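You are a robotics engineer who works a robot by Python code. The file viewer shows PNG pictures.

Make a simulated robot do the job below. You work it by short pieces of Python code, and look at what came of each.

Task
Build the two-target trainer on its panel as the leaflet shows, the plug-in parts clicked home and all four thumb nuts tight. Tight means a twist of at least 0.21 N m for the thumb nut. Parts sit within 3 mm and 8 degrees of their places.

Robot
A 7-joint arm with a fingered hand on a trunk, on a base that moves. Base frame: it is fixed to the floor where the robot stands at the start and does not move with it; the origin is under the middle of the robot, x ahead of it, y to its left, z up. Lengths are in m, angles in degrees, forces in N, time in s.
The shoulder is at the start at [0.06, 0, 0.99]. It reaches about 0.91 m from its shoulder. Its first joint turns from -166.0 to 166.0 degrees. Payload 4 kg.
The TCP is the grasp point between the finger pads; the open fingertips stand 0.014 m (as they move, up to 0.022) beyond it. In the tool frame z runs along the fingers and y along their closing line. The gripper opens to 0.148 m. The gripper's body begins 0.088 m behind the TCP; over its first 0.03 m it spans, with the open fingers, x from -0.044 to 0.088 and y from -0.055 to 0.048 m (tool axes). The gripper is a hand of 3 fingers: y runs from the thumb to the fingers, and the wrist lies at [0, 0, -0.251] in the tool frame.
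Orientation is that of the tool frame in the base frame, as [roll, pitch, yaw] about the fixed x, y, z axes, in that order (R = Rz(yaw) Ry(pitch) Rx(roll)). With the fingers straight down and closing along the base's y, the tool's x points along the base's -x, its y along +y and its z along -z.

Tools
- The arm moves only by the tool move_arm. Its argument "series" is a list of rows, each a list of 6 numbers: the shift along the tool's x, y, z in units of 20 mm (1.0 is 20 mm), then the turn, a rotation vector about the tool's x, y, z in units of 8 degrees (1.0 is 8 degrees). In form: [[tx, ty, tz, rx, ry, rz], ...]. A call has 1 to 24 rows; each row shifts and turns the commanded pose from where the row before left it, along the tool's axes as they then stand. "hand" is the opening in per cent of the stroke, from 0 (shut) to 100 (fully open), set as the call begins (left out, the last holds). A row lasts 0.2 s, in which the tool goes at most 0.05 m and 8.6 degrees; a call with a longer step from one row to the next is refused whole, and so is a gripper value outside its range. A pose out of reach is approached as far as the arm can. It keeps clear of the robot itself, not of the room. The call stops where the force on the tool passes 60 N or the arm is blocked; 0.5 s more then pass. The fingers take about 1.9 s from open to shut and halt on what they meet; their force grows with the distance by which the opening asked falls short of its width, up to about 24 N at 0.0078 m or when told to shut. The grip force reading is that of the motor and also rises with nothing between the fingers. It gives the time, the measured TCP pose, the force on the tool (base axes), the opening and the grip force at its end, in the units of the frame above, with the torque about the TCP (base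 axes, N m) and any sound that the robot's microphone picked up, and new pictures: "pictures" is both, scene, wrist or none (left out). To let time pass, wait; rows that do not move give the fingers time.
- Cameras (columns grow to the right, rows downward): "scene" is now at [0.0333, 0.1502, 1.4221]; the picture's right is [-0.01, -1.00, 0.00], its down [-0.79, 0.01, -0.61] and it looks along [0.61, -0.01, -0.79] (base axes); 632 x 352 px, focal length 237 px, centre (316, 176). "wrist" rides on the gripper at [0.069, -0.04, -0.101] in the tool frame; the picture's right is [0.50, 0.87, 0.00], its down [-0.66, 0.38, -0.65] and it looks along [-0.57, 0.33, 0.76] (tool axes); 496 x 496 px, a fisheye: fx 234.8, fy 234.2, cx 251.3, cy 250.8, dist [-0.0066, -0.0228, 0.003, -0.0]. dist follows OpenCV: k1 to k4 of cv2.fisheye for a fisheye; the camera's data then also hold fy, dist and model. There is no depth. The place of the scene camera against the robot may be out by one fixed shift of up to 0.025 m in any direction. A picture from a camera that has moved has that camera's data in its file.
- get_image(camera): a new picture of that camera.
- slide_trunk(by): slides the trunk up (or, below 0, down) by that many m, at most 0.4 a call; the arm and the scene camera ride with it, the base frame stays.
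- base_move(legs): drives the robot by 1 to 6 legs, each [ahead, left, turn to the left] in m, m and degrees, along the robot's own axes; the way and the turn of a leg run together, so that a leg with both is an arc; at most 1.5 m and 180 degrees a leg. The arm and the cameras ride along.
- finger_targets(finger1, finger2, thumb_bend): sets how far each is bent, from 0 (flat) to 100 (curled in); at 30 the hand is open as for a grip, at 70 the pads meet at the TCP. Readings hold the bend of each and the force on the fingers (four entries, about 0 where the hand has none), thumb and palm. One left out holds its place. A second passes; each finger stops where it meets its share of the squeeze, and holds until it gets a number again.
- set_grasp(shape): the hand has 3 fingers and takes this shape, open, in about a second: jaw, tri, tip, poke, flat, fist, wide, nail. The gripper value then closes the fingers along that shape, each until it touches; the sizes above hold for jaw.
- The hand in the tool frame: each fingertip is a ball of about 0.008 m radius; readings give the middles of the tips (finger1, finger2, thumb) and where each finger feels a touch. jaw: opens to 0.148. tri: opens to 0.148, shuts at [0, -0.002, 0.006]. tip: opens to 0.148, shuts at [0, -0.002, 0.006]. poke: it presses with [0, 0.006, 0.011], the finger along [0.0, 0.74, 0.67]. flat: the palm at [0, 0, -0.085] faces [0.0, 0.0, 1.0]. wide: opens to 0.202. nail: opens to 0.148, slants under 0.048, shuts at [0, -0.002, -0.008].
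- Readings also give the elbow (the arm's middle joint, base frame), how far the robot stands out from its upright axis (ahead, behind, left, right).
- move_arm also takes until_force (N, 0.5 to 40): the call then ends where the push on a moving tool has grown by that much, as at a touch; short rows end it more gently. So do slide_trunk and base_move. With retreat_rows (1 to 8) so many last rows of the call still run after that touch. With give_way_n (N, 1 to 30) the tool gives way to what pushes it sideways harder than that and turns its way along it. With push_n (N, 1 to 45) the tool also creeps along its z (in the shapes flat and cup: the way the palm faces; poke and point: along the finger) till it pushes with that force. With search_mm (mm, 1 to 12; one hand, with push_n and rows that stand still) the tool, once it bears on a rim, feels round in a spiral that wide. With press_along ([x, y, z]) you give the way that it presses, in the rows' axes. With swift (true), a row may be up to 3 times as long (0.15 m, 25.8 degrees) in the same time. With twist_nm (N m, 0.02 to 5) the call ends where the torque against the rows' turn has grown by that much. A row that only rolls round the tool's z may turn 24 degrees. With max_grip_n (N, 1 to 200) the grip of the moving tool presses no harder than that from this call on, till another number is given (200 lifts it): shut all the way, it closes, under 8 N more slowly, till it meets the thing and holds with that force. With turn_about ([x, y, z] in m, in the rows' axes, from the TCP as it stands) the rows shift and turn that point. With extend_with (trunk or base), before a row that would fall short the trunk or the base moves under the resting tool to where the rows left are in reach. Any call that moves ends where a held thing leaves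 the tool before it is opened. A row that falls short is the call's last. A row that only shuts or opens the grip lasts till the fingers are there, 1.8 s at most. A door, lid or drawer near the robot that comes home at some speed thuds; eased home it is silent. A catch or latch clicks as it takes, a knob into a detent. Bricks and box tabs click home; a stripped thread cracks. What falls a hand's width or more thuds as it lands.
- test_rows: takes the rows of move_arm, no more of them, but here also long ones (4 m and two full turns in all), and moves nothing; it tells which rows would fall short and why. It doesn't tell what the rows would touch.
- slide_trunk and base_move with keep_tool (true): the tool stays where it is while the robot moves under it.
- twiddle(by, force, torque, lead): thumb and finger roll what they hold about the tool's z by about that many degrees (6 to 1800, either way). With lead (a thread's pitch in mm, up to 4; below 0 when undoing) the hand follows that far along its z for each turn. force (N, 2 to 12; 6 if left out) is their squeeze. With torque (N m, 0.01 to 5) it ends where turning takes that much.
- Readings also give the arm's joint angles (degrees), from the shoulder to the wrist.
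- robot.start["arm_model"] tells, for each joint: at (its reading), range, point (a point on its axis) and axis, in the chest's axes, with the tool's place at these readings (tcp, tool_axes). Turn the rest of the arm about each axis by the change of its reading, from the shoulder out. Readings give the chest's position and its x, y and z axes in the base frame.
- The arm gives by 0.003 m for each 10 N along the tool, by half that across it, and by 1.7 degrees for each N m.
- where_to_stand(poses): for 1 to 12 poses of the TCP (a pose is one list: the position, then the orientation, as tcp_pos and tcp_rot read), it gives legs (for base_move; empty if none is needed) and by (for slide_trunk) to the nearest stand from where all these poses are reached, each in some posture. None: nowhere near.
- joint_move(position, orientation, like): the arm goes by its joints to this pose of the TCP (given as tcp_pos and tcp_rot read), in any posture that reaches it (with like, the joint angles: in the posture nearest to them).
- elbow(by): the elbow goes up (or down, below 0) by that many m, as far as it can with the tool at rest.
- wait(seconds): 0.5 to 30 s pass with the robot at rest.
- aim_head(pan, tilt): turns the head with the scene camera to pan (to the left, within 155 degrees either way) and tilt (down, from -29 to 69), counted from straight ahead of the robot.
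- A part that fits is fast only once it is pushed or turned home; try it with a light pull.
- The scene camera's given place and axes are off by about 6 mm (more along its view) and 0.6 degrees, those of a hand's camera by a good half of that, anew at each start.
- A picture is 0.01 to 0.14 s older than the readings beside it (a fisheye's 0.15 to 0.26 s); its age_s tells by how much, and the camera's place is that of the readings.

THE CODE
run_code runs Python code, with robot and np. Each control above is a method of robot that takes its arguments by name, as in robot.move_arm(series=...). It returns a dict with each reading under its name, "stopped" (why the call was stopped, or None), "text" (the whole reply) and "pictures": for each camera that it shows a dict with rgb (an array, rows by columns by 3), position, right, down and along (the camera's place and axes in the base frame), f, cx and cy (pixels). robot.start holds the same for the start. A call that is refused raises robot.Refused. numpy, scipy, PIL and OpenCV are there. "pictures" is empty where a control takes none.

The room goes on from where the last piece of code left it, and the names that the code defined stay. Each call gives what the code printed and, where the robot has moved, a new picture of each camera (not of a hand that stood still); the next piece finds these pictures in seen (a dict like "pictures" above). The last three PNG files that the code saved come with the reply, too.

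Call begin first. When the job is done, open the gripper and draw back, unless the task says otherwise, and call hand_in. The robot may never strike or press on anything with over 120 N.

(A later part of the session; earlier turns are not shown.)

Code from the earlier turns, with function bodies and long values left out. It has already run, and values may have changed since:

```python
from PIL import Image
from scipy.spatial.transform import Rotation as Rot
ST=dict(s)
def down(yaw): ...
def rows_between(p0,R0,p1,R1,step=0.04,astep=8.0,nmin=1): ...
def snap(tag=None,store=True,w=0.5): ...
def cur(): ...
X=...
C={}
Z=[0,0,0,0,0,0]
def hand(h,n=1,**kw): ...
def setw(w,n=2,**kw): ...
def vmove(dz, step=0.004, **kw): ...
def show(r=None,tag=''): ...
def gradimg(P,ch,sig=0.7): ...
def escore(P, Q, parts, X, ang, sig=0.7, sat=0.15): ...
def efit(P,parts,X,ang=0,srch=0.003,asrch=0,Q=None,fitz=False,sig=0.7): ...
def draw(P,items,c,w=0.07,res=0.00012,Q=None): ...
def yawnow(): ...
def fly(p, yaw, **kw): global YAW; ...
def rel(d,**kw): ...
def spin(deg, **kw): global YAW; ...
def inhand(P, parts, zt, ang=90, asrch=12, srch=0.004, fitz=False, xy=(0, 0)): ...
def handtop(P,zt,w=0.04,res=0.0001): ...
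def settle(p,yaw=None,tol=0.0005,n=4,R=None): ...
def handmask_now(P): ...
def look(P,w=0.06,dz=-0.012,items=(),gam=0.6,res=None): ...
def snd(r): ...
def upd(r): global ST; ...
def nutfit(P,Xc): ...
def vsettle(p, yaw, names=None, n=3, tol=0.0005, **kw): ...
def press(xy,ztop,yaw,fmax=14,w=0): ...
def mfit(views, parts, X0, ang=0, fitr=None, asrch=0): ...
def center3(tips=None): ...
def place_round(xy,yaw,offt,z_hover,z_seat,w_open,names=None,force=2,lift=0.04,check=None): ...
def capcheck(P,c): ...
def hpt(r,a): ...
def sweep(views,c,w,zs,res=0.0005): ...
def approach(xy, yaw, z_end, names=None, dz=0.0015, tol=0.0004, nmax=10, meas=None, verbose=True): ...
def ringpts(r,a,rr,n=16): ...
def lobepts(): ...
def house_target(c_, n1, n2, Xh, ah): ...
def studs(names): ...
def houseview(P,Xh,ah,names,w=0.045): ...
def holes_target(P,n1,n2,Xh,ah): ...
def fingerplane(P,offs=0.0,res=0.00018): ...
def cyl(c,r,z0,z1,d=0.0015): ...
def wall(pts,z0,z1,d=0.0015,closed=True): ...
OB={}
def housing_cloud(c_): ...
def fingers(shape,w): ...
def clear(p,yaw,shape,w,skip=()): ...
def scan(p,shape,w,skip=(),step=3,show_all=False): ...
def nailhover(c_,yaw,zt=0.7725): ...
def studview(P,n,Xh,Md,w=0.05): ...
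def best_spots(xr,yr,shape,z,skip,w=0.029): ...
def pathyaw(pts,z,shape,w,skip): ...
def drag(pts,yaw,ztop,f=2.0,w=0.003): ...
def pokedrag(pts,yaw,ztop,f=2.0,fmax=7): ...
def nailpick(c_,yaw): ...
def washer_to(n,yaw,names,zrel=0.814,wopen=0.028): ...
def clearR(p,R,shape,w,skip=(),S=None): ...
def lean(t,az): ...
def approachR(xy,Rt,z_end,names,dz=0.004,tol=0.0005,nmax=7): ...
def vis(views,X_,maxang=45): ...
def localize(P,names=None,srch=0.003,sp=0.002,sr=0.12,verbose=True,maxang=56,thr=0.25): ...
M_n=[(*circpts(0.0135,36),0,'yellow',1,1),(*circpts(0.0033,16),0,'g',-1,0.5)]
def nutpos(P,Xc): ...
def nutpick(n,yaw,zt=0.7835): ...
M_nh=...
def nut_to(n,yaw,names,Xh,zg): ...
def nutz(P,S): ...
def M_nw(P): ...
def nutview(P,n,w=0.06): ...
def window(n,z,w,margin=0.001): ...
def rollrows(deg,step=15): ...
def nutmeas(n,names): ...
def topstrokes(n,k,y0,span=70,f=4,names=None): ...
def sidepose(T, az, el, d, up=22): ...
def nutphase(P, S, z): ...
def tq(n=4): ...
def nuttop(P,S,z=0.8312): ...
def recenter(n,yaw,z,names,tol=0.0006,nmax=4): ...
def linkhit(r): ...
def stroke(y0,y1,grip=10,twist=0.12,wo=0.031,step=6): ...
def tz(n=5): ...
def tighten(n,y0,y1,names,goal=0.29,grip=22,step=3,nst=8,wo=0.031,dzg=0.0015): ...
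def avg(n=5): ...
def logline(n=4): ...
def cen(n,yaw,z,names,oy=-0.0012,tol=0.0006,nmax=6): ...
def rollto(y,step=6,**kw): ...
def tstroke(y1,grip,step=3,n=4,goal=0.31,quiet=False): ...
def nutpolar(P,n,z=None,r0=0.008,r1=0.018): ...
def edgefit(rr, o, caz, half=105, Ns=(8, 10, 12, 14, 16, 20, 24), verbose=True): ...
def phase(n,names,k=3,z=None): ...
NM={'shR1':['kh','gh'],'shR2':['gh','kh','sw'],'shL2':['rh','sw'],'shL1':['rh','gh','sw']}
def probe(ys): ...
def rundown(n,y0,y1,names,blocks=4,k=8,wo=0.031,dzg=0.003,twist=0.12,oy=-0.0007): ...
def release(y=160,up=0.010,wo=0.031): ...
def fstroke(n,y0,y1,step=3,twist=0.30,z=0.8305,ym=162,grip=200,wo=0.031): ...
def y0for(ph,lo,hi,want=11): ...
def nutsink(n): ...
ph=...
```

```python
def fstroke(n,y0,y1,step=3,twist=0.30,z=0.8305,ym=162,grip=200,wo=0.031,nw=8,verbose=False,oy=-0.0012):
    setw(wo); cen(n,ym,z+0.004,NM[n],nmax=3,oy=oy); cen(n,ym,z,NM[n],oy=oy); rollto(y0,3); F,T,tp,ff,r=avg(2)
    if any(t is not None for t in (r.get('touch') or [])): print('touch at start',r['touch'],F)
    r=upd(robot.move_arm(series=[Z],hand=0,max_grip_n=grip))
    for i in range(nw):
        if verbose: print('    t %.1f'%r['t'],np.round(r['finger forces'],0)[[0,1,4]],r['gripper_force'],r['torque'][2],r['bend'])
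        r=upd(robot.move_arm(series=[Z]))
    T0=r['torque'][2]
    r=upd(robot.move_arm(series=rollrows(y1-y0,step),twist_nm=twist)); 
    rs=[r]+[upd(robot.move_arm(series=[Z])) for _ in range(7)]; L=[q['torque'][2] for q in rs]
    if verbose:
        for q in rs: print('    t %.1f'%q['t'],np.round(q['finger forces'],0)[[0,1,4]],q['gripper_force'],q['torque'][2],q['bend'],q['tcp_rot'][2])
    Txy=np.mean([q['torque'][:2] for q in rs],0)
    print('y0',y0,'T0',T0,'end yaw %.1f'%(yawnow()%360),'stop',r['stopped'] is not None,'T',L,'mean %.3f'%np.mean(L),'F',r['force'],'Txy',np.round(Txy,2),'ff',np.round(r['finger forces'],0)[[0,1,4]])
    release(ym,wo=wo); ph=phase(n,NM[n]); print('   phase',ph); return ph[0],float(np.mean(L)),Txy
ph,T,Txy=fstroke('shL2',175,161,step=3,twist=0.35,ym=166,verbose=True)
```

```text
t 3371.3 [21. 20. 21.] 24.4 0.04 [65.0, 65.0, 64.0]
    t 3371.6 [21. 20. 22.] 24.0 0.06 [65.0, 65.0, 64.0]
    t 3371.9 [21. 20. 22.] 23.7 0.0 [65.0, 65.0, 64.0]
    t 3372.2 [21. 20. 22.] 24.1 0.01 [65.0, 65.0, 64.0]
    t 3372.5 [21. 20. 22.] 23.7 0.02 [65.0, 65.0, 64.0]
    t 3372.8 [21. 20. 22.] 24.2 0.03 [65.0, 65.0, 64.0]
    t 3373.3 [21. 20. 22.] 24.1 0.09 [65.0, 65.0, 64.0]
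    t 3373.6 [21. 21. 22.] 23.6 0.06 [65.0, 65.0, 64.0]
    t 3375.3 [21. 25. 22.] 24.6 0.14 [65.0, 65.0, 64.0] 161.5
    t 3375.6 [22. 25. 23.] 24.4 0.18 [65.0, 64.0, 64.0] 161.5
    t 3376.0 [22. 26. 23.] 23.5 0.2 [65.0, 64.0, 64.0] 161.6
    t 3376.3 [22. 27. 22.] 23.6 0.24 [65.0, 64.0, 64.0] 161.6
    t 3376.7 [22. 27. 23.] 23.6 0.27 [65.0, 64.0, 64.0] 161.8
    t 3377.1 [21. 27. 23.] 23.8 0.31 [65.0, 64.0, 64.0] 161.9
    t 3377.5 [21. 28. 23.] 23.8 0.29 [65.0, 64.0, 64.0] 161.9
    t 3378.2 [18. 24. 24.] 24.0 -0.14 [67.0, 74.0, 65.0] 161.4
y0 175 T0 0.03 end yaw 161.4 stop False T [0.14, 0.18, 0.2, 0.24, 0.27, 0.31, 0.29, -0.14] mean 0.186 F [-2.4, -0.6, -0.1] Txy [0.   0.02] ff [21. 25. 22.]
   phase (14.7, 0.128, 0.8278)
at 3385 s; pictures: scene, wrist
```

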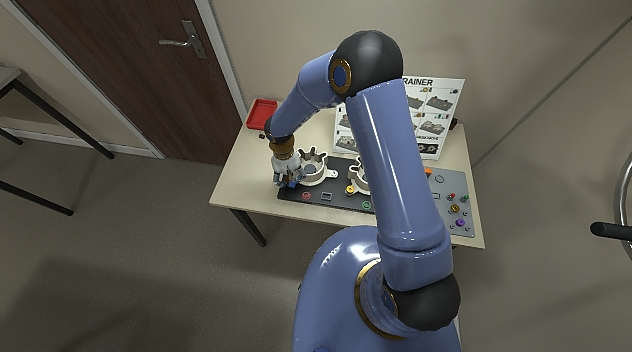

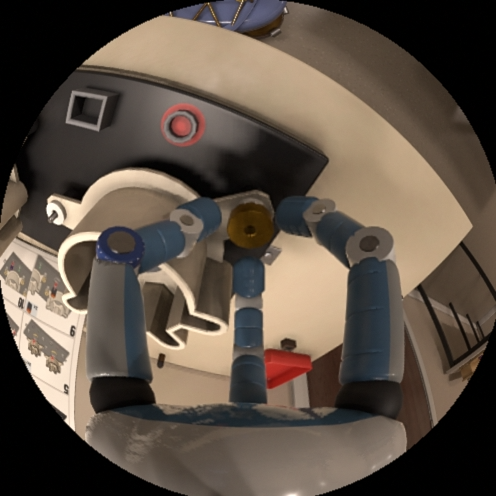

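```python
def fstroke(n,y0,y1,step=3,twist=0.30,z=0.8297,ym=162,grip=200,wo=0.031,nw=1,verbose=False,oy=-0.0012,goal=0.31,nh=8):
    setw(wo); cen(n,ym,z+0.004,NM[n],nmax=3,oy=oy); cen(n,ym,z,NM[n],oy=oy); rollto(y0,3); F,T,tp,ff,r=avg(2)
    if any(t is not None for t in (r.get('touch') or [])): print('touch at start',r['touch'],F)
    r=upd(robot.move_arm(series=[Z]*(1+nw),hand=0,max_grip_n=grip))
    T0=r['torque'][2]; b0=np.array(r['bend'])
    r=upd(robot.move_arm(series=rollrows(y1-y0,step),twist_nm=twist)); rs=[r]
    for _ in range(nh):
        q=upd(robot.move_arm(series=[Z])); rs.append(q); L=[q['torque'][2] for q in rs]
        if np.abs(np.array(q['bend'])-b0).max()>=3: print('   finger slid',q['bend']); break
        if len(L)>=3 and (np.mean(L[-3:])>goal or np.mean(L[-2:])<max(L)-0.1): break
    if verbose:
        for q in rs: print('    t %.1f'%q['t'],np.round(q['finger forces'],0)[[0,1,4]],q['torque'],q['bend'],q['tcp_rot'][2],np.round(np.array(q['fingertips'])[:,2]*1000,1))
    Txy=np.mean([q['torque'][:2] for q in rs],0); Tm=float(np.max(np.convolve(L,np.ones(3)/3,'valid'))) if len(L)>2 else np.mean(L)
    print('y0',y0,'T0',T0,'end yaw %.1f'%(yawnow()%360),'stop',r['stopped'] is not None,'T',L,'best %.3f'%Tm,'F',r['force'],'Txy',np.round(Txy,2),'ff',np.round(r['finger forces'],0)[[0,1,4]])
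    release(ym,wo=wo); ph=phase(n,NM[n]); print('   phase',ph); return ph[0],Tm,Txy
for k in range(3):
    y0=y0for(ph,166,175); ph,T,Txy=fstroke('shL2',y0,max(157,y0-14),twist=0.35,ym=166,verbose=k==0)
    if T>0.295 or np.abs(Txy).max()>0.1: break
```

```text
finger slid [67.0, 74.0, 66.0]
    t 3396.9 [22. 24. 22.] [0.02, 0.0, 0.18] [65.0, 64.0, 64.0] 161.2 [5.3 5.5 5.4]
    t 3397.3 [22. 25. 22.] [0.04, -0.02, 0.25] [65.0, 64.0, 64.0] 161.3 [4.9 5.5 5.4]
    t 3397.7 [23. 27. 22.] [0.0, 0.02, 0.2] [65.0, 64.0, 64.0] 161.6 [4.9 5.9 5.4]
    t 3398.0 [22. 27. 22.] [0.0, 0.0, 0.23] [65.0, 64.0, 64.0] 161.6 [4.9 5.6 5.4]
    t 3398.4 [22. 28. 22.] [0.04, -0.04, 0.26] [65.0, 64.0, 64.0] 161.5 [4.7 5.6 5.4]
    t 3399.1 [18. 20. 25.] [-0.01, 0.09, -0.06] [67.0, 74.0, 66.0] 161.3 [ 3.8 -3.1  2.9]
y0 175.0 T0 0.03 end yaw 161.3 stop False T [0.18, 0.25, 0.2, 0.23, 0.26, -0.06] best 0.230 F [0.4, -0.6, 0.9] Txy [0.02 0.01] ff [22. 24. 22.]
   phase (15.0, 0.115, 0.8284)
y0 175.0 T0 0.04 end yaw 161.7 stop False T [0.09, 0.17, 0.22, 0.22, 0.25, 0.25, 0.3, 0.32, 0.33] best 0.317 F [-1.9, 2.3, 0.3] Txy [ 0.03 -0.03] ff [21. 25. 20.]
   phase (10.9, 0.132, 0.828)
at 3425 s; pictures: scene, wrist
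```

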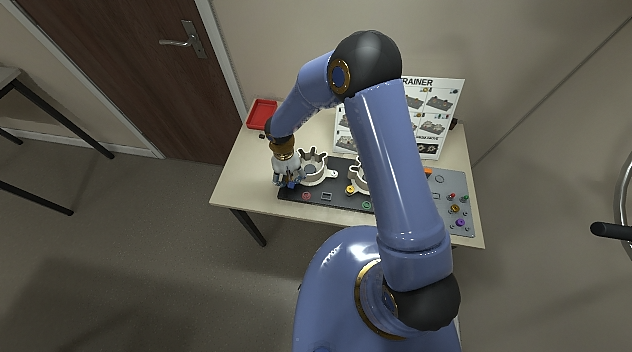

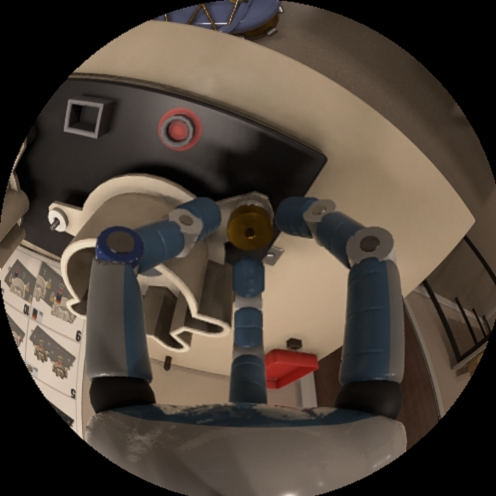

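```python
YAW=yawnow()%360
vmove(0.90-cur()[0][2],0.015)
print(scan([*X['n3'][:2],0.7835],'tip',0.032,('n3',),show_all=True))
fly([X['n3'][0],X['n3'][1],0.90],69); show(); print(ST['elbow'],ST['joint angles'])
setw(0.035); fly([X['n3'][0],X['n3'][1],0.83],69)
P=snap(store=False); c_=np.array([*X['n3'][:2],0.7775]); Xn=nutpos(P,c_); print(Xn)
Image.fromarray(draw(P,[(M_n,Xn+[0,0,0.005],0,(255,0,0))],Xn+[0,0,0.01],0.12,0.00015)).save('b.png')
```

```text
0:-3.1 3:-3.9 6:-4.5 9:-5.2 12:-5.5 15:-5.9 18:-6.0 21:-7.4 24:-8.8 27:-8.7 30:-8.1 33:-7.9 36:-8.4 39:-8.5 42:-8.5 45:-6.7 48:-5.1 51:-4.6 54:-3.8 57:-3.1 60:-2.3 63:-1.4 66:-0.6 69:0.3 72:1.2 75:0.1 78:-1.2 81:-2.4 84:-3.2 87:-3.8 90:-4.3 93:-4.5 96:-4.5 99:-4.2 102:-3.8 105:-3.1 108:-2.2 111:-1.1 114:-1.5 117:-2.3
(72, np.float64(1.2), 'peg2')
 t 3430.1 p [ 0.4288 -0.3039  0.9   ] rpy [180.   -0.1  69. ] F [-0.2, 0.3, -0.1] T [-0.02, -0.01, 0.05] w 0.0341 gf 0.2 ff [0.0, 0.0, 0.1, 0.0, 0.0, 0.0] stop None {}
[0.2853, -0.1411, 1.3986] [47.2, 33.1, -1.0, 112.3, 1.1, 34.6, -27.9]
[ 0.4306 -0.3019  0.7775]
at 3432 s; pictures: scene, wrist, b.png
```

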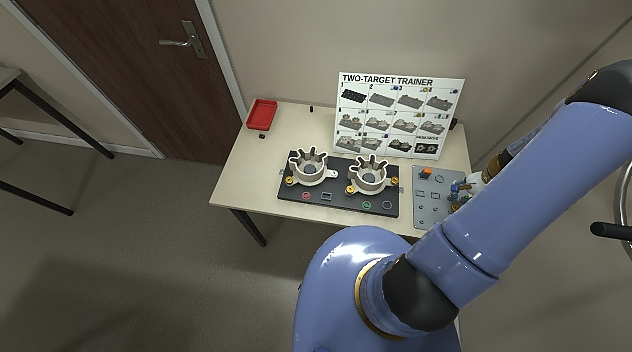

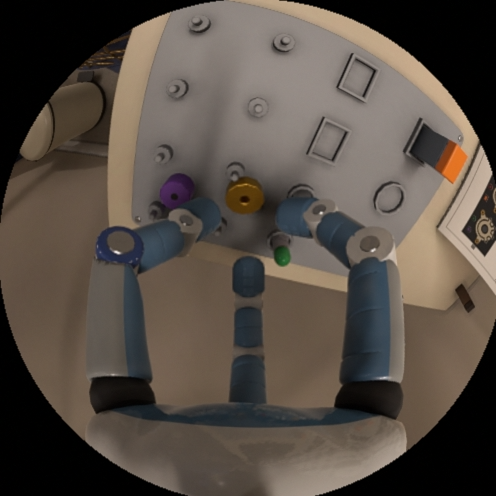

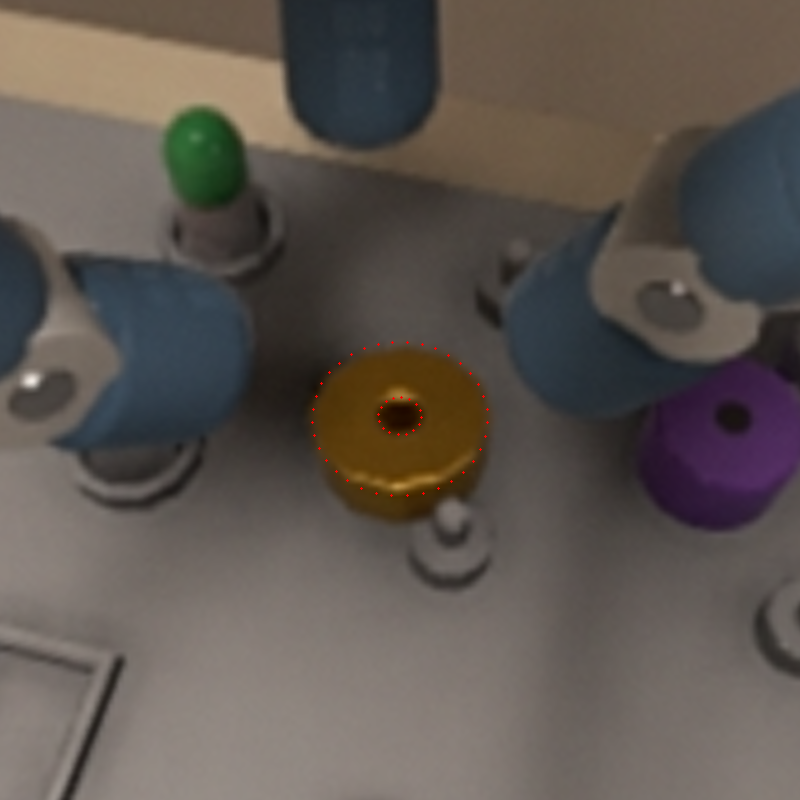

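```python
o=nutpick('n3',70)
if o:
    P,zg=o; Xh,_,sc,Q=inhand(P,M_nh,0.7822-zg,0,0,srch=0.003); print(Xh,sc,zg)
for z in (0.840,0.836,0.834,0.832,0.830):
    print(z,[window('shL1',z,w,0.0) for w in (0.024,0.029,0.031)],[window('shL2',z,w,0.0) for w in (0.031,)])
```

```text
nut [ 0.4308 -0.3023  0.7775]
 t 3438.7 p [ 0.4302 -0.3025  0.7817] rpy [180.    0.   69.9] F [-0.1, -0.4, 0.2] T [-0.01, -0.02, -0.03] w 0.0341 gf 0.1 ff [0.0, 0.1, 0.0, 0.0, 0.1, 0.0] stop None {}
 t 3440.1 p [ 0.4303 -0.3025  0.7818] rpy [179.9   0.1  69.9] F [0.0, -0.5, -0.4] T [0.04, 0.01, 0.03] w 0.0235 gf 5.7 ff [4.6, 5.0, 0.0, 0.0, 4.6, 0.1] stop None {'mean force': [-0.07, -0.1, -0.07], 'touch': [[0.0118, 0.0065, 0.0055], [-0.0119, 0.0054, 0.0061], [0.001, -0.0138, 0.0058]]}
 t 3443.2 p [ 0.4292 -0.3017  0.8323] rpy [179.9   0.1  69.9] F [0.5, 0.1, -1.1] T [0.0, 0.0, -0.02] w 0.0237 gf 5.9 ff [4.9, 5.3, 0.1, 0.0, 4.7, 0.1] stop None {'mean force': [0.08, 0.07, -0.14], 'touch': [[0.0117, 0.0069, 0.0064], [-0.0123, 0.0061, 0.0053], [-0.0001, -0.0138, 0.0052]]}
(array([ 0.0007, -0.0008]), np.float64(0.019573989606681833))
[ 0.0004 -0.0003  0.0004] 1.0968697710013886 0.7817873391641146
0.84 [(np.int64(26), np.int64(75), np.float64(5.6), 'min', np.float64(-9.2)), (np.int64(28), np.int64(48), np.float64(4.3), 'min', np.float64(-9.1)), (np.int64(28), np.int64(43), np.float64(4.0), 'min', np.float64(-9.0))] [(np.int64(33), np.int64(58), np.float64(7.8), 'min', np.float64(-9.0))]
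0.836 [(np.int64(28), np.int64(55), np.float64(4.3), 'min', np.float64(-9.3)), (np.int64(29), np.int64(41), np.float64(3.3), 'min', np.float64(-9.3)), (np.int64(30), np.int64(40), np.float64(2.8), 'min', np.float64(-9.2))] [(np.int64(37), np.int64(57), np.float64(7.0), 'min', np.float64(-9.1))]
0.834 [(np.int64(29), np.int64(44), np.float64(3.9), 'min', np.float64(-9.3)), (np.int64(30), np.int64(39), np.float64(2.8), 'min', np.float64(-9.4)), (np.int64(30), np.int64(38), np.float64(2.4), 'min', np.float64(-9.3))] [(np.int64(37), np.int64(56), np.float64(6.6), 'min', np.float64(-9.1))]
0.832 [(np.int64(29), np.int64(41), np.float64(3.4), 'min', np.float64(-9.4)), (np.int64(30), np.int64(38), np.float64(2.2), 'min', np.float64(-9.4)), (np.int64(31), np.int64(36), np.float64(2.0), 'min', np.float64(-9.4))] [(np.int64(38), np.int64(56), np.float64(6.2), 'min', np.float64(-9.2))]
0.83 [(np.int64(30), np.int64(39), np.float64(2.7), 'min', np.float64(-9.4)), (np.int64(31), np.int64(36), np.float64(1.9), 'min', np.float64(-9.5)), (np.int64(31), np.int64(36), np.float64(1.7), 'min', np.float64(-9.4))] [(np.int64(39), np.int64(55), np.float64(6.0), 'min', np.float64(-9.3))]
at 3443 s; pictures: scene, wrist, b.png
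```

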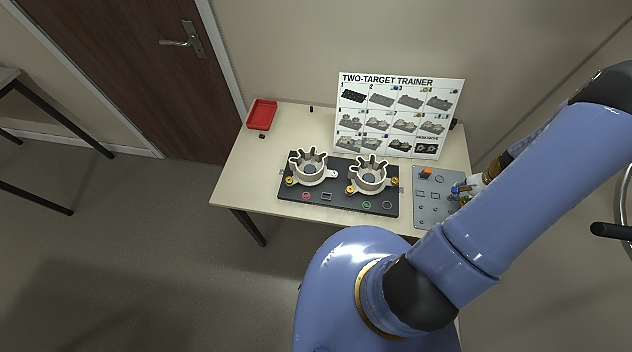

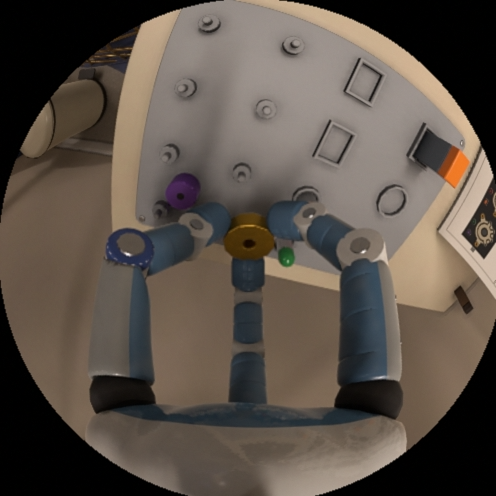

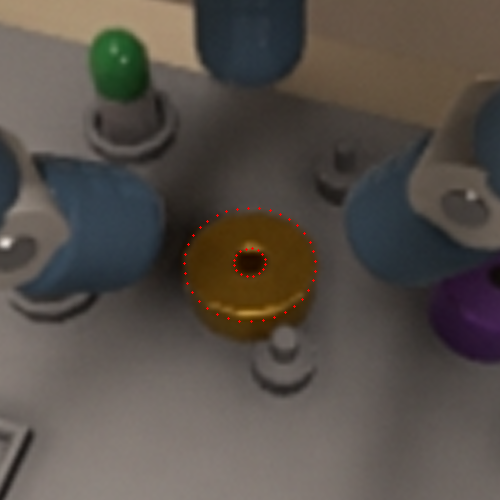

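```python
S=C['shL1']['X']
for w in (0.024,0.031):
    print(w,' '.join('%d:%.1f%s'%(y,clearR([S[0],S[1],0.8305],down(y),'tip',w)[0]*1000,clearR([S[0],S[1],0.8305],down(y),'tip',w)[1]) for y in range(140,200,3)))
def tiltR(y,az,t): # top of the hand leans toward azimuth az by t degrees
    ax=np.array([-np.sin(np.radians(az)),np.cos(np.radians(az)),0]); return Rot.from_rotvec(ax*np.radians(t)).as_matrix()@down(y)
def winT(n,z,w,az,t,margin=0.0,ys=np.arange(135,200,1.5)):
    S=C[n]['X']; cl=[]
    for y in ys:
        R=tiltR(y,az,t); p=np.array([S[0],S[1],z-0.006])-R@[0,0,0.006]; cl.append(clearR(p,R,'tip',w)[0])
    cl=np.array(cl); i=cl.argmax(); lo=hi=i
    if cl[i]<margin: return (0,0,0)
    while lo>0 and cl[lo-1]>margin: lo-=1
    while hi<len(ys)-1 and cl[hi+1]>margin: hi+=1
    return (float(ys[lo]),float(ys[hi]),round(float(cl[i])*1000,1))
for t in (4,7):
    for az in range(0,360,30): print(t,az,winT('shL1',0.8305,0.031,az,t),winT('shL1',0.8305,0.024,az,t))
```

```text
0.024 140:-6.0{'HR': np.float64(0.012204986316233185), 'HL': np.float64(-0.0059979312414544335)} 143:-4.2{'HR': np.float64(0.01003154519138162), 'HL': np.float64(-0.004198731603077642)} 146:-2.3{'HR': np.float64(0.007962849682560306), 'HL': np.float64(-0.0022757425188632526)} 149:-0.2{'HR': np.float64(0.006014633273886348), 'HL': np.float64(-0.0002113161591237589)} 152:1.9{'HR': np.float64(0.004029374453638235), 'HL': np.float64(0.0018686847428241692)} 155:2.3{'HR': np.float64(0.002257365398533835), 'HL': np.float64(0.0040308699121529845)} 158:0.8{'HR': np.float64(0.0008093023515492025), 'HL': np.float64(0.006259148037142894)} 161:-0.3{'HR': np.float64(-0.0003222599681331501), 'HL': np.float64(0.006114635976907078)} 164:-1.4{'HR': np.float64(-0.001404013252597664), 'HL': np.float64(0.004163440979142232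)} 167:-1.8{'HR': np.float64(-0.0018125040899136646), 'HL': np.float64(0.002267703646402587)} 170:-2.2{'HR': np.float64(-0.0022377787602875683), 'HL': np.float64(0.00045002970449628185)} 173:-2.0{'HR': np.float64(-0.001980485443349233), 'HL': np.float64(-0.0010194728883620805)} 176:-2.0{'HR': np.float64(-0.0016571663321445253), 'HL': np.float64(-0.0020370259026525044)} 179:-3.1{'HR': np.float64(-0.0008000725389698971), 'HL': np.float64(-0.003102429096819131)} 182:-3.4{'HR': np.float64(0.0003534252117177415), 'HL': np.float64(-0.0033919339190372436)} 185:-3.8{'HR': np.float64(0.0016481265516387917), 'HL': np.float64(-0.003837502937867619)} 188:-3.8{'HR': np.float64(0.003317841635750116), 'HL': np.float64(-0.0037921169532025055)} 191:-3.6{'HR': np.float64(0.005236584393749046), 'HL': np.float64(-0.003615328188184691)} 194:-3.4{'HR': np.float64(0.007186579690274171), 'HL': np.float64(-0.0034053714351347606)} 197:-3.2{'HR': np.float64(0.009206768843872568), 'HL': np.float64(-0.003151296140706792)}
0.031 140:-7.5{'HR': np.float64(0.011584513489203382), 'HL': np.float64(-0.007498719975461457)} 143:-5.5{'HR': np.float64(0.009213120360257147), 'HL': np.float64(-0.005510696561176824)} 146:-3.5{'HR': np.float64(0.006920810570607705), 'HL': np.float64(-0.0034892393129990276)} 149:-1.3{'HR': np.float64(0.004752039648482739), 'HL': np.float64(-0.001254908957566853)} 152:1.0{'HR': np.float64(0.0027769418599752523), 'HL': np.float64(0.0009721305837150605)} 155:0.9{'HR': np.float64(0.0008649449664378077), 'HL': np.float64(0.0033067717129134176)} 158:-0.9{'HR': np.float64(-0.0008966001296463761), 'HL': np.float64(0.005682922127650944)} 161:-2.1{'HR': np.float64(-0.002147513123133613), 'HL': np.float64(0.0051975109120639875)} 164:-3.4{'HR': np.float64(-0.0034032727488299535), 'HL': np.float64(0.0029890141762071356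)} 167:-4.0{'HR': np.float64(-0.003971499354434095), 'HL': np.float64(0.0009707389587303925)} 170:-4.5{'HR': np.float64(-0.004465583848187105), 'HL': np.float64(-0.000975461141657712)} 173:-4.1{'HR': np.float64(-0.004093536128925301), 'HL': np.float64(-0.0028112226215215577)} 176:-4.1{'HR': np.float64(-0.00374822417917776), 'HL': np.float64(-0.004067331745873678)} 179:-5.4{'HR': np.float64(-0.0025974353246992514), 'HL': np.float64(-0.00541512065926774)} 182:-5.8{'HR': np.float64(-0.0014599582209238165), 'HL': np.float64(-0.005825569331396418)} 185:-6.4{'HR': np.float64(0.00014517578799984505), 'HL': np.float64(-0.0064065754302496504)} 188:-6.3{'HR': np.float64(0.002069570529890199), 'HL': np.float64(-0.006333375808944521)} 191:-6.1{'HR': np.float64(0.003949578610770728), 'HL': np.float64(-0.006092868291099887)} 194:-5.9{'HR': np.float64(0.006058293069841651), 'HL': np.float64(-0.0059005662394072235)} 197:-5.5{'HR': np.float64(0.00831244175665463), 'HL': np.float64(-0.005537905313212805)}
4 0 (153.0, 154.5, 0.6) (151.5, 159.0, 2.3)
4 30 (154.5, 157.5, 1.3) (153.0, 165.0, 2.6)
4 60 (154.5, 160.5, 1.9) (154.5, 165.0, 3.2)
4 90 (154.5, 162.0, 2.3) (153.0, 165.0, 3.7)
4 120 (153.0, 162.0, 2.9) (151.5, 168.0, 4.0)
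4 150 (151.5, 159.0, 3.0) (150.0, 165.0, 3.8)
4 180 (150.0, 157.5, 2.8) (148.5, 159.0, 3.8)
4 210 (148.5, 154.5, 2.5) (147.0, 156.0, 3.6)
4 240 (148.5, 153.0, 2.1) (145.5, 154.5, 3.0)
4 270 (148.5, 151.5, 1.3) (145.5, 153.0, 2.3)
4 300 (150.0, 151.5, 0.9) (147.0, 153.0, 2.1)
4 330 (151.5, 151.5, 0.9) (150.0, 154.5, 1.8)
7 0 (154.5, 154.5, 0.4) (153.0, 160.5, 1.8)
7 30 (156.0, 162.0, 1.5) (156.0, 163.5, 3.2)
7 60 (157.5, 160.5, 2.0) (156.0, 162.0, 2.4)
7 90 (156.0, 160.5, 2.2) (156.0, 163.5, 3.0)
7 120 (154.5, 163.5, 3.5) (153.0, 166.5, 4.8)
7 150 (151.5, 162.0, 3.8) (150.0, 174.0, 4.9)
7 180 (148.5, 157.5, 3.6) (147.0, 160.5, 4.7)
7 210 (147.0, 154.5, 3.3) (144.0, 156.0, 4.2)
7 240 (145.5, 151.5, 2.4) (142.5, 151.5, 3.0)
7 270 (145.5, 148.5, 1.4) (144.0, 150.0, 2.4)
7 300 (147.0, 148.5, 0.1) (145.5, 150.0, 1.3)
7 330 (0, 0, 0) (148.5, 153.0, 1.1)
at 3443 s; pictures: none, as the robot has not moved
```

```python
OB.pop('n3',None)
hand(0,3,max_grip_n=8); show(); P=snap(store=False); Xh,_,sc,Q=inhand(P,M_nh,0.7822-zg,0,0,srch=0.003); print(Xh,sc,center3())
r=nut_to('shL1',154,NM['shL1'],Xh,zg)
```

```text
t 3443.8 p [ 0.4292 -0.3017  0.8323] rpy [179.9   0.1  69.9] F [-0.9, -0.5, -1.0] T [0.0, -0.01, -0.01] w 0.0237 gf 5.7 ff [4.8, 5.3, 0.0, 0.0, 4.7, 0.0] stop None {'mean force': [0.04, 0.08, -0.29], 'touch': [[0.0125, 0.0066, 0.0061], [-0.0122, 0.0065, 0.0047], [-0.0003, -0.0143, 0.0058]]}
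[ 0.0004 -0.0003  0.0004] 1.1248191953527602 (array([ 0.0007, -0.0008]), np.float64(0.019573989606681833))
in hand [ 0.0008 -0.0001  0.0009]
loc d(mm) [ 0.49 -0.39  0.57] rot [ 0.02  0.   -0.04] {'rh': [0.0, 0.3], 'sw': [-0.0, -0.2]}
  appr [0.17 0.24] h 25.6 [-0.24, 0.37, -0.21] [5.2 5.  0.  0.1 4.7 0.1]
  appr [ 0.55 -0.74] h 12.4 [-0.04, -0.32, -0.65] [5.  5.  0.  0.1 5.2 0. ]
  appr [0.22 0.01] h 6.7 [0.35, 0.33, -0.71] [4.6 4.9 0.  0.1 4.8 0.1]
  appr [ 0.03 -0.06] h 3.7 [0.01, -0.26, -0.68] [4.6 4.8 0.  0.  4.9 0.1]
  appr [-0.21  0.72] h 0.5 [0.19, -0.15, -0.67] [4.7 4.8 0.  0.  4.8 0. ]
  appr [-0.3   0.71] h 0.2 [-0.39, 0.22, -0.24] [5.  4.6 0.1 0.1 4.5 0. ]
  appr [-0.4 -0.3] h -0.1 [0.15, 0.32, -0.4] [5.1 5.2 0.  0.  4.9 0.1]
 t 3461.7 p [0.5497 0.1199 0.8314] rpy [179.8   0.1 154.3] F [-0.6, -1.6, -1.6] T [0.01, -0.02, 0.01] w 0.0244 gf 7.0 ff [5.2, 5.4, 0.1, 0.0, 6.2, 0.0] stop stopped in row 15: the force on the tool changed by as much as was asked; the commanded pose now lies on the row's line, as far along as the tool got {'touch': [[0.0121, 0.007, 0.0048], [-0.011, 0.006, 0.0043], [0.0003, -0.0141, 0.0053]], 'stopped in row 15': "the force on the tool changed by as much as was asked; the commanded pose now lies on the row's line, as far along as the tool got"}
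loc d(mm) [ 0.33 -0.38  0.47] rot [ 0.01  0.   -0.06] {'rh': [-0.0, 0.3], 'sw': [0.0, -0.2]}
pose [0.5507 0.1197 0.832 ] target [0.5507 0.1187] ztip 0.8382873391641146
at 3462 s; pictures: scene, wrist, a.png
```

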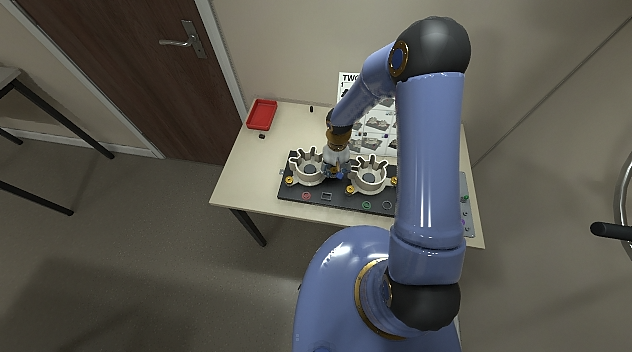

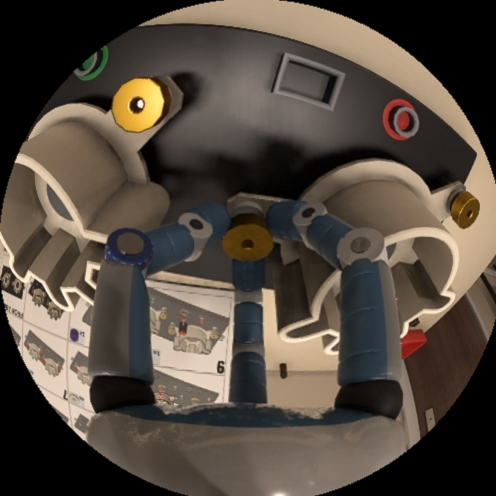

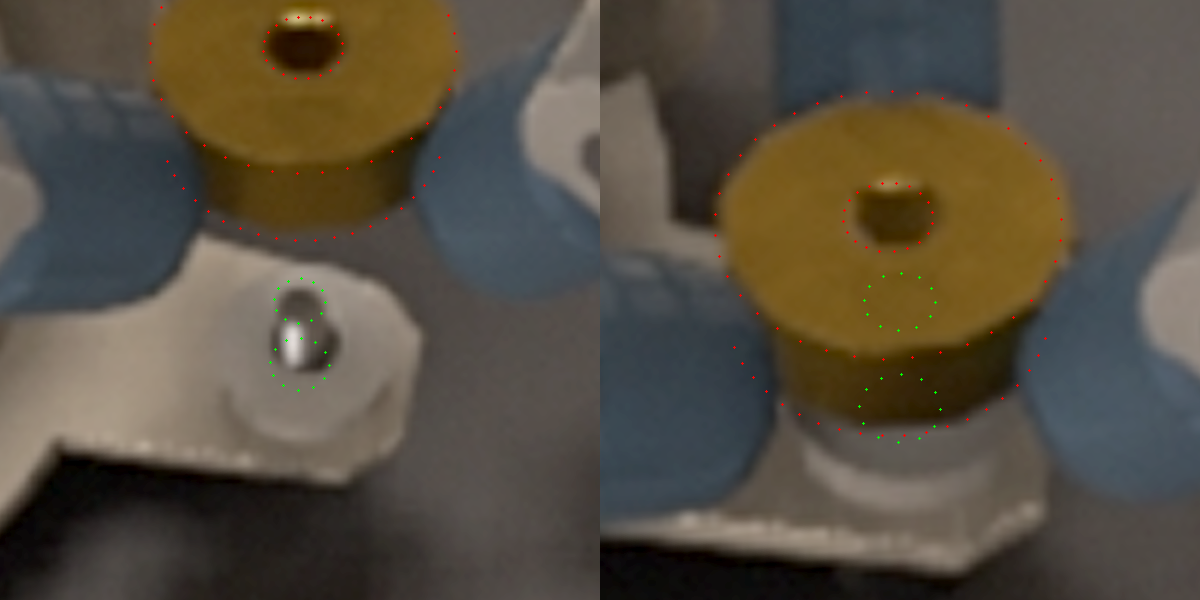

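```python
def nutsink(n,zmin):
    logline(3)
    for k in range(6):
        if cur()[0][2]<zmin: break
        r=vmove(-0.0008,0.0004,until_force=3.5); F,T,r2=logline(4); print('   z',cur()[0],r['stopped'] is not None)
        if F[2]>2.0 or linkhit(r2): break
        if np.linalg.norm(F[:2])>2:
            p0,R0=cur(); upd(robot.move_arm(series=rows_between(p0,R0,p0+np.r_[F[:2]*0.0002,0],R0,0.001)))
        if np.linalg.norm(F[:2])>6: break
    P=snap(store=False); o=localize(P,names=NM[n]); print(o[0]); Image.fromarray(nutview(P,n)).save('b.png')
nutsink('shL1',0.8290)
```

```text
y 154.3 F [ 0.5 -1.  -0.5] T [-0.02   0.     0.017] ff [4.2 4.6 5.2] c [ 0.8 -0.8] r 19.5 [[12.2, 6.8, 5.1], [-11.4, 5.4, 6.5], [-0.1, -13.6, 5.9]] [ 31.7 148.6 -92.7] -30.2
y 154.2 F [ 0.2 -0.9 -0.4] T [-0.022  0.002 -0.002] ff [4.  4.7 5.3] c [ 0.6 -0.7] r 19.6 [[12.3, 5.9, 4.7], [-12.0, 5.9, 6.3], [-0.1, -14.2, 6.4]] [ 31.  152.  -92.1] -30.2
   z [0.5504 0.1201 0.8315] False
y 154.2 F [ 0.1 -1.  -1. ] T [-0.005 -0.022  0.   ] ff [3.8 4.9 5.6] c [ 1.  -0.9] r 19.3 [[12.2, 5.8, 4.3], [-10.6, 5.2, 4.5], [-0.7, -15.9, 6.2]] [ 31.3 150.4 -93.4] -30.2
   z [0.5508 0.1196 0.8301] False
y 154.3 F [-0.  -0.5 -0.6] T [ 0.015 -0.025  0.012] ff [3.9 5.1 5.4] c [ 1.3 -1. ] r 19.0 [[11.8, 5.8, 5.3], [-11.1, 5.0, 5.3], [-0.5, -15.2, 5.5]] [ 31.1 152.  -94.8] -30.2
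   z [0.5505 0.1196 0.8294] False
y 154.3 F [-0.2 -0.2  0.7] T [ 0.01  -0.038 -0.01 ] ff [3.9 4.6 5.3] c [ 1.3 -0.9] r 19.0 [[11.8, 5.7, 5.0], [-11.5, 4.8, 4.6], [0.4, -14.4, 6.7]] [ 30.7 152.4 -93.3] -30.2
   z [0.5504 0.1196 0.8294] False
y 154.3 F [ 0.  -1.9  1.8] T [-0.02  -0.     0.022] ff [5.8 6.2 8.2] c [ 0.5 -1. ] r 19.1 [[12.6, 5.4, 4.4], [-10.9, 4.7, 6.2], [0.3, -13.8, 5.7]] [ 31.8 151.  -92.4] -30.2
   z [0.5503 0.1201 0.8294] True
y 154.3 F [-0.4 -1.2  2.7] T [-0.012 -0.005  0.008] ff [6.2 6.6 8.3] c [ 0.5 -1.1] r 19.1 [[11.9, 5.8, 5.3], [-11.0, 4.6, 6.2], [-0.7, -13.5, 6.3]] [ 31.9 150.8 -92.1] -30.2
   z [0.5501 0.1202 0.8289] False
loc d(mm) [ 0.68 -0.59  1.19] rot [ 0.02  0.01 -0.06] {'rh': [0.0, 0.4], 'sw': [-0.0, -0.2]}
[0.5508 0.1196 0.83  ]
nut top 0.8318 1.33
at 3476 s; pictures: scene, wrist, b.png
```

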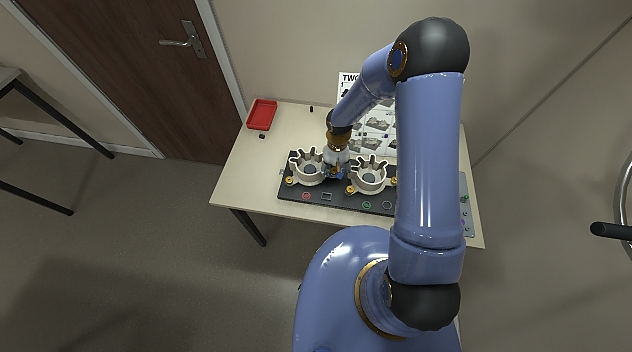

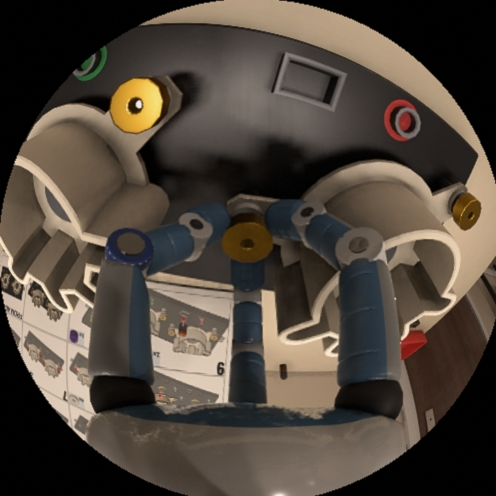

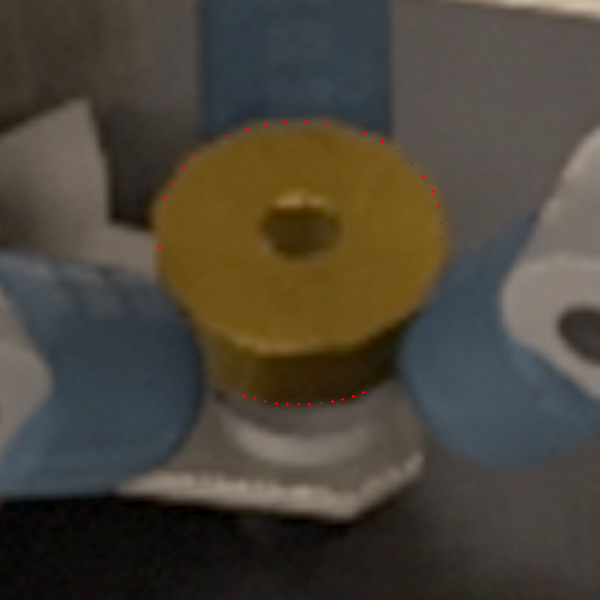

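```python
rollto(157,2,twist_nm=0.08); logline(3); rollto(151,2,twist_nm=0.08); logline(3)
setw(0.030); logline(3); rollto(154,2)
P,z,sc=nutmeas('shL1',NM['shL1']); print(z,sc); Image.fromarray(nutview(P,'shL1')).save('a.png')
S=C['shL1']['X']; Xf,_,sc=efit(P,M_nw(P),[S[0],S[1],z],0,0.001,0,fitz=True); print(Xf,S,sc)
cen('shL1',154,0.8335,NM['shL1'],oy=-0.0005); logline(2)
probe([152,150,148,146.5]); rollto(154,3); probe([157,159,161,163,165,167,169,171,173]); rollto(154,3)
```

```text
y 156.5 F [-0.5 -0.9  1.3] T [-0.003 -0.007  0.003] ff [5.7 5.9 7. ] c [ 0.3 -0.7] r 19.4 [[12.8, 6.6, 5.2], [-11.4, 6.0, 6.5], [-0.4, -14.3, 4.9]] [ 31.4 149.9 -91.8] -31.7
y 151.1 F [ 0.1 -2.9  3.2] T [-0.013 -0.037  0.027] ff [6.4 6.9 8.8] c [ 0.3 -0.9] r 19.4 [[11.6, 5.6, 4.1], [-11.8, 5.7, 6.4], [-0.5, -14.4, 5.6]] [ 31.2 149.5 -92.5] -27.9
y 151.1 F [-0.1  0.   0.1] T [ 0.    -0.007  0.03 ] ff [0.2 0.  0.1] c [ 1.  -0.2] r 21.6 [] [ 30.1 151.  -92. ] -28.1
0.8317999999999984 1.3151769969333873
nut top 0.8318 1.32
[0.5496 0.1188 0.8323] [0.55   0.1192 0.8022] 1.3371438562658717
y 153.8 F [-0.4  0.8 -0.4] T [ 0.01 -0.01  0.  ] ff [0.6 0.2 0. ] c [ 1.  -0.2] r 21.6 [[13.1, 6.1, 4.2], None, None] [ 28.9 151.1 -92.1] -30.3
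  y 152.3 [-0.1  0.8 -0.6] [ 0.02 -0.01 -0.  ] [0.8 0.2 0. ] [[0.0117, 0.0066, 0.0052]] None
  y 157.2 [0.5 1.  0.2] [ 0.02 -0.02  0.02] [0.6 0.2 0. ] [[0.0129, 0.0061, 0.0041]] None
at 3492 s; pictures: scene, wrist, a.png
```

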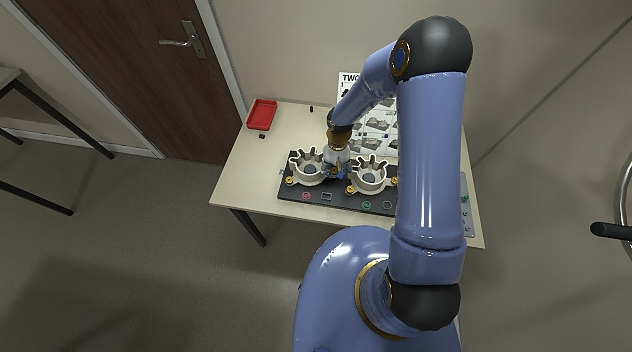

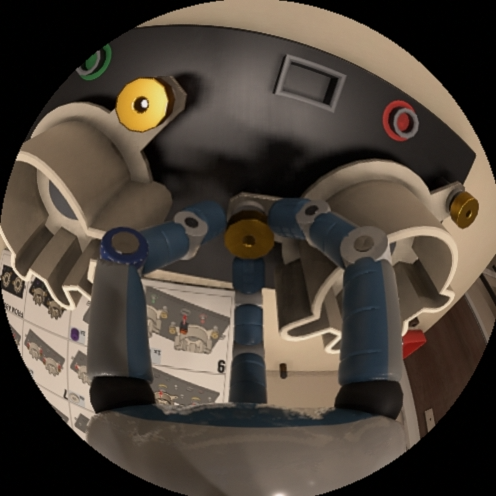

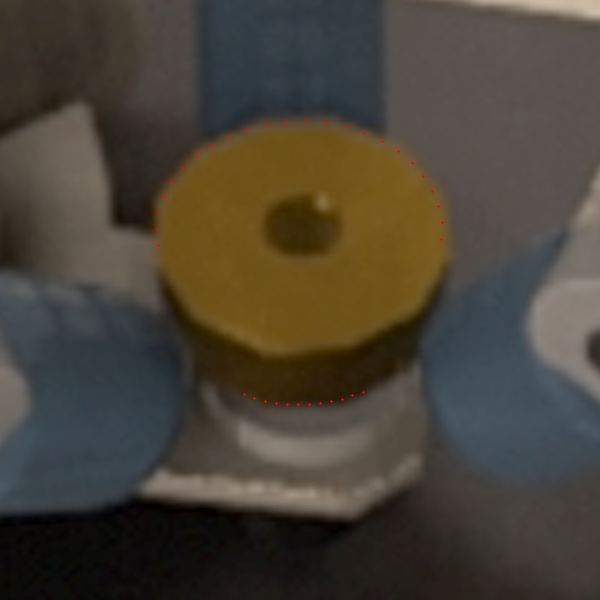

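```python
C['shL1']['X']=np.array([0.5498,0.119,0.8022])
setw(0.032); cen('shL1',154,0.8335,NM['shL1'],oy=-0.0003); logline(2)
probe([152,150,148,146.5]); rollto(154,3); probe([157,159,161,163,165,167,169,171,173]); rollto(154,3)
```

```text
y 154.1 F [-0.1 -0.3 -0.8] T [ 0.005 -0.005  0.   ] ff [0. 0. 0.] c [-0.  -0.1] r 24.0 [] [ 29.3 148.8 -90. ] -30.4
  y 152.2 [0.  0.8 0.2] [-0.    0.02  0.  ] [0. 0. 0.] [] None
  y 149.7 [-0.4 -0.3 -0.2] [ 0.   -0.04  0.  ] [0.6 0.  0. ] [[0.0414, 0.0318, -0.0254]] None
  y 156.7 [-0.8  0.1 -0.2] [0.02 0.   0.  ] [0. 0. 0.] [] None
  y 159.1 [ 0.2  0.6 -0.3] [ 0.04 -0.02 -0.  ] [0. 0. 0.] [] None
  y 161.1 [-0.3  0.2  0.4] [-0.  0.  0.] [0. 0. 0.] [] None
  y 163.1 [-0.6 -0.6  0.7] [-0.02  0.   -0.02] [0.1 0.1 0.4] [[-0.0038, -0.0517, -0.0248]] None
at 3504 s; pictures: scene, wrist
```

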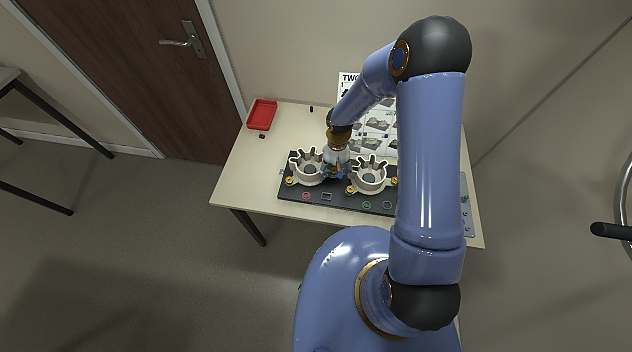

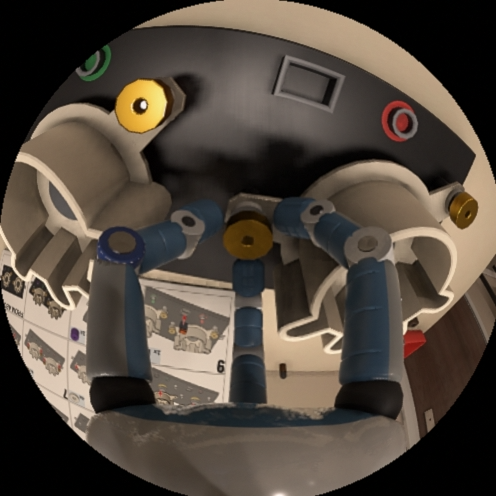

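```python
print(clearR([0.5498,0.119,0.8335],down(149.7),'tip',0.032)[1],clearR([0.5498,0.119,0.8335],down(163.1),'tip',0.032)[1])
print(clearR([0.5126,0.2769,0.833],down(154.9),'tip',0.031)[1],clearR([0.5126,0.2769,0.831],down(176),'tip',0.031)[1],clearR([0.5152,-0.0931,0.830],down(144.8),'tip',0.024)[1])
def clT(n,z,w,y,az,t):
    S=C[n]['X']; R=tiltR(y,az,t); p=np.array([S[0],S[1],z-0.006])-R@[0,0,0.006]; o=clearR(p,R,'tip',w)[1]
    return min(o['HR']+0.0022,o['HL']+0.0005)
def winT(n,z,w,az,t,margin=0.0005,ys=np.arange(138,190,1.0)):
    cl=np.array([clT(n,z,w,y,az,t) for y in ys]); i=cl.argmax(); lo=hi=i
    if cl[i]<margin: return (0,0,0)
    while lo>0 and cl[lo-1]>margin: lo-=1
    while hi<len(ys)-1 and cl[hi+1]>margin: hi+=1
    return (float(ys[lo]),float(ys[hi]),round(float(cl[i])*1000,1))
print(0,winT('shL1',0.8305,0.031,0,0),winT('shL1',0.8305,0.024,0,0),winT('shL1',0.8335,0.031,0,0))
for t in (3,5,7):
    for az in range(90,211,20): print(t,az,winT('shL1',0.8305,0.031,az,t),winT('shL1',0.8305,0.024,az,t),winT('shL1',0.8335,0.031,az,t))
```

```text
{'HR': np.float64(0.004745480141686938), 'HL': np.float64(-3.25451469847908e-05)} {'HR': np.float64(-0.0023905025425263833), 'HL': np.float64(0.0042425251517968325)}
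{'HR': np.float64(0.15905018824757225), 'HL': np.float64(-0.0015017482905971945)} {'HR': np.float64(0.1501339594412715), 'HL': np.float64(-0.00012058651427739736)} {'HR': np.float64(-0.0029320522310396424), 'HL': np.float64(0.2029508908719166)}
0 (151.0, 159.0, 3.3) (149.0, 164.0, 4.4) (150.0, 162.0, 3.8)
3 90 (153.0, 165.0, 3.9) (152.0, 167.0, 5.3) (152.0, 167.0, 4.5)
3 110 (153.0, 165.0, 3.9) (152.0, 168.0, 5.4) (152.0, 167.0, 4.7)
3 130 (152.0, 164.0, 4.2) (151.0, 170.0, 5.5) (151.0, 169.0, 4.6)
3 150 (151.0, 162.0, 4.1) (150.0, 172.0, 5.4) (150.0, 165.0, 4.6)
3 170 (150.0, 160.0, 4.0) (149.0, 166.0, 5.3) (149.0, 163.0, 4.6)
3 190 (149.0, 159.0, 3.8) (148.0, 163.0, 5.2) (149.0, 160.0, 4.5)
3 210 (149.0, 158.0, 3.6) (147.0, 161.0, 5.0) (148.0, 159.0, 4.5)
5 90 (154.0, 163.0, 4.2) (154.0, 165.0, 5.0) (154.0, 165.0, 4.9)
5 110 (153.0, 165.0, 4.6) (153.0, 167.0, 5.7) (153.0, 166.0, 5.2)
5 130 (152.0, 166.0, 4.8) (151.0, 170.0, 6.0) (152.0, 168.0, 5.1)
5 150 (151.0, 165.0, 5.0) (150.0, 173.0, 5.9) (150.0, 168.0, 5.4)
5 170 (149.0, 161.0, 4.5) (148.0, 167.0, 5.8) (149.0, 164.0, 5.1)
5 190 (148.0, 159.0, 4.7) (147.0, 162.0, 5.3) (148.0, 160.0, 4.8)
5 210 (147.0, 157.0, 4.3) (145.0, 160.0, 5.2) (147.0, 158.0, 4.7)
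7 90 (156.0, 162.0, 2.9) (155.0, 163.0, 3.8) (155.0, 163.0, 3.8)
7 110 (155.0, 164.0, 4.0) (154.0, 165.0, 4.9) (154.0, 165.0, 4.8)
7 130 (153.0, 166.0, 5.3) (152.0, 169.0, 6.4) (152.0, 168.0, 5.8)
7 150 (151.0, 167.0, 5.4) (150.0, 175.0, 6.4) (150.0, 171.0, 5.9)
7 170 (149.0, 163.0, 5.2) (148.0, 168.0, 6.4) (148.0, 164.0, 5.7)
7 190 (147.0, 159.0, 5.1) (146.0, 162.0, 6.1) (147.0, 161.0, 5.6)
7 210 (146.0, 156.0, 4.8) (144.0, 158.0, 5.7) (145.0, 157.0, 4.9)
at 3504 s; pictures: none, as the robot has not moved
```

```python
TILT=[145,4.5]
def cen(n,yaw,z,names,oy=-0.0012,tol=0.0006,nmax=6):
    S=C[n]['X']; Rt=tiltR(yaw,*TILT); tgt=np.array([S[0],S[1],z-0.006])-Rt@[0,-oy,0.006]
    for i in range(nmax):
        P=snap(store=False); o=localize(P,names=names,verbose=False); pm,Rm=o if o else cur(); e=tgt-pm; da=Rot.from_matrix(Rm.T@Rt).magnitude()
        if (np.abs(e[:2]).max()<tol and abs(e[2])<0.0008 and da<np.radians(0.8)) or i==nmax-1: break
        p0,R0=cur(); Rn=Rt@Rm.T@R0 if da>np.radians(0.4) else R0
        upd(robot.move_arm(series=rows_between(p0,R0,p0+e*0.8,Rn,0.002,2.0)))
    return P,e
setw(0.031); P,e=cen('shL1',157,0.8340,NM['shL1'],oy=-0.0003); print(e); show(); logline(2)
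probe([154,152,150.5]); rollto(157,3); probe([161,163,165,167,169,171]); rollto(158,3)
```

```text
[ 0.     -0.0004 -0.0002]
 t 3506.6 p [0.5486 0.1197 0.8337] rpy [-179.     4.8  156.9] F [0.6, -0.5, 0.4] T [0.06, -0.02, -0.01] w 0.0311 gf 0.1 ff [0.0, 0.0, 0.0, 0.0, 0.0, 0.1] stop None {'mean force': [0.03, 0.06, -0.24]}
y 156.8 F [-0.4 -0.2  0. ] T [-0.025  0.005  0.02 ] ff [0.  0.1 0. ] c [-0.6  0.4] r 23.9 [] [ 28.6 150.6 -90.4] -25.8
  y 154.1 [-0.2 -0.2  0.2] [ 0.   -0.02 -0.02] [0. 0. 0.] [] None
  y 152.2 [0.  0.2 0.2] [ 0.01  0.02 -0.02] [0. 0. 0.] [] None
  y 150.3 [ 0.1 -0.7 -0.1] [0.02 0.   0.03] [0.4 0.  0. ] [[0.0393, 0.0315, -0.0269]] None
  y 160.9 [ 0.5 -0.   0.2] [ 0.    0.02 -0.01] [0. 0. 0.] [] None
  y 163.2 [-0.6 -0.4  0. ] [ 0.    0.   -0.02] [0. 0. 0.] [] None
  y 165.0 [ 0.4  0.3 -0.1] [ 0.   -0.02 -0.01] [0. 0. 0.] [] None
  y 166.8 [-0.3  0.3 -0.4] [0.   0.   0.01] [0. 0. 0.] [] None
  y 169.0 [-0.5  0.2  0.2] [-0.   -0.01  0.02] [0. 0. 0.] [] None
  y 171.0 [ 0.4  0.2 -0.8] [ 0.    0.02 -0.  ] [0. 0. 0.] [] None
at 3521 s; pictures: scene, wrist
```

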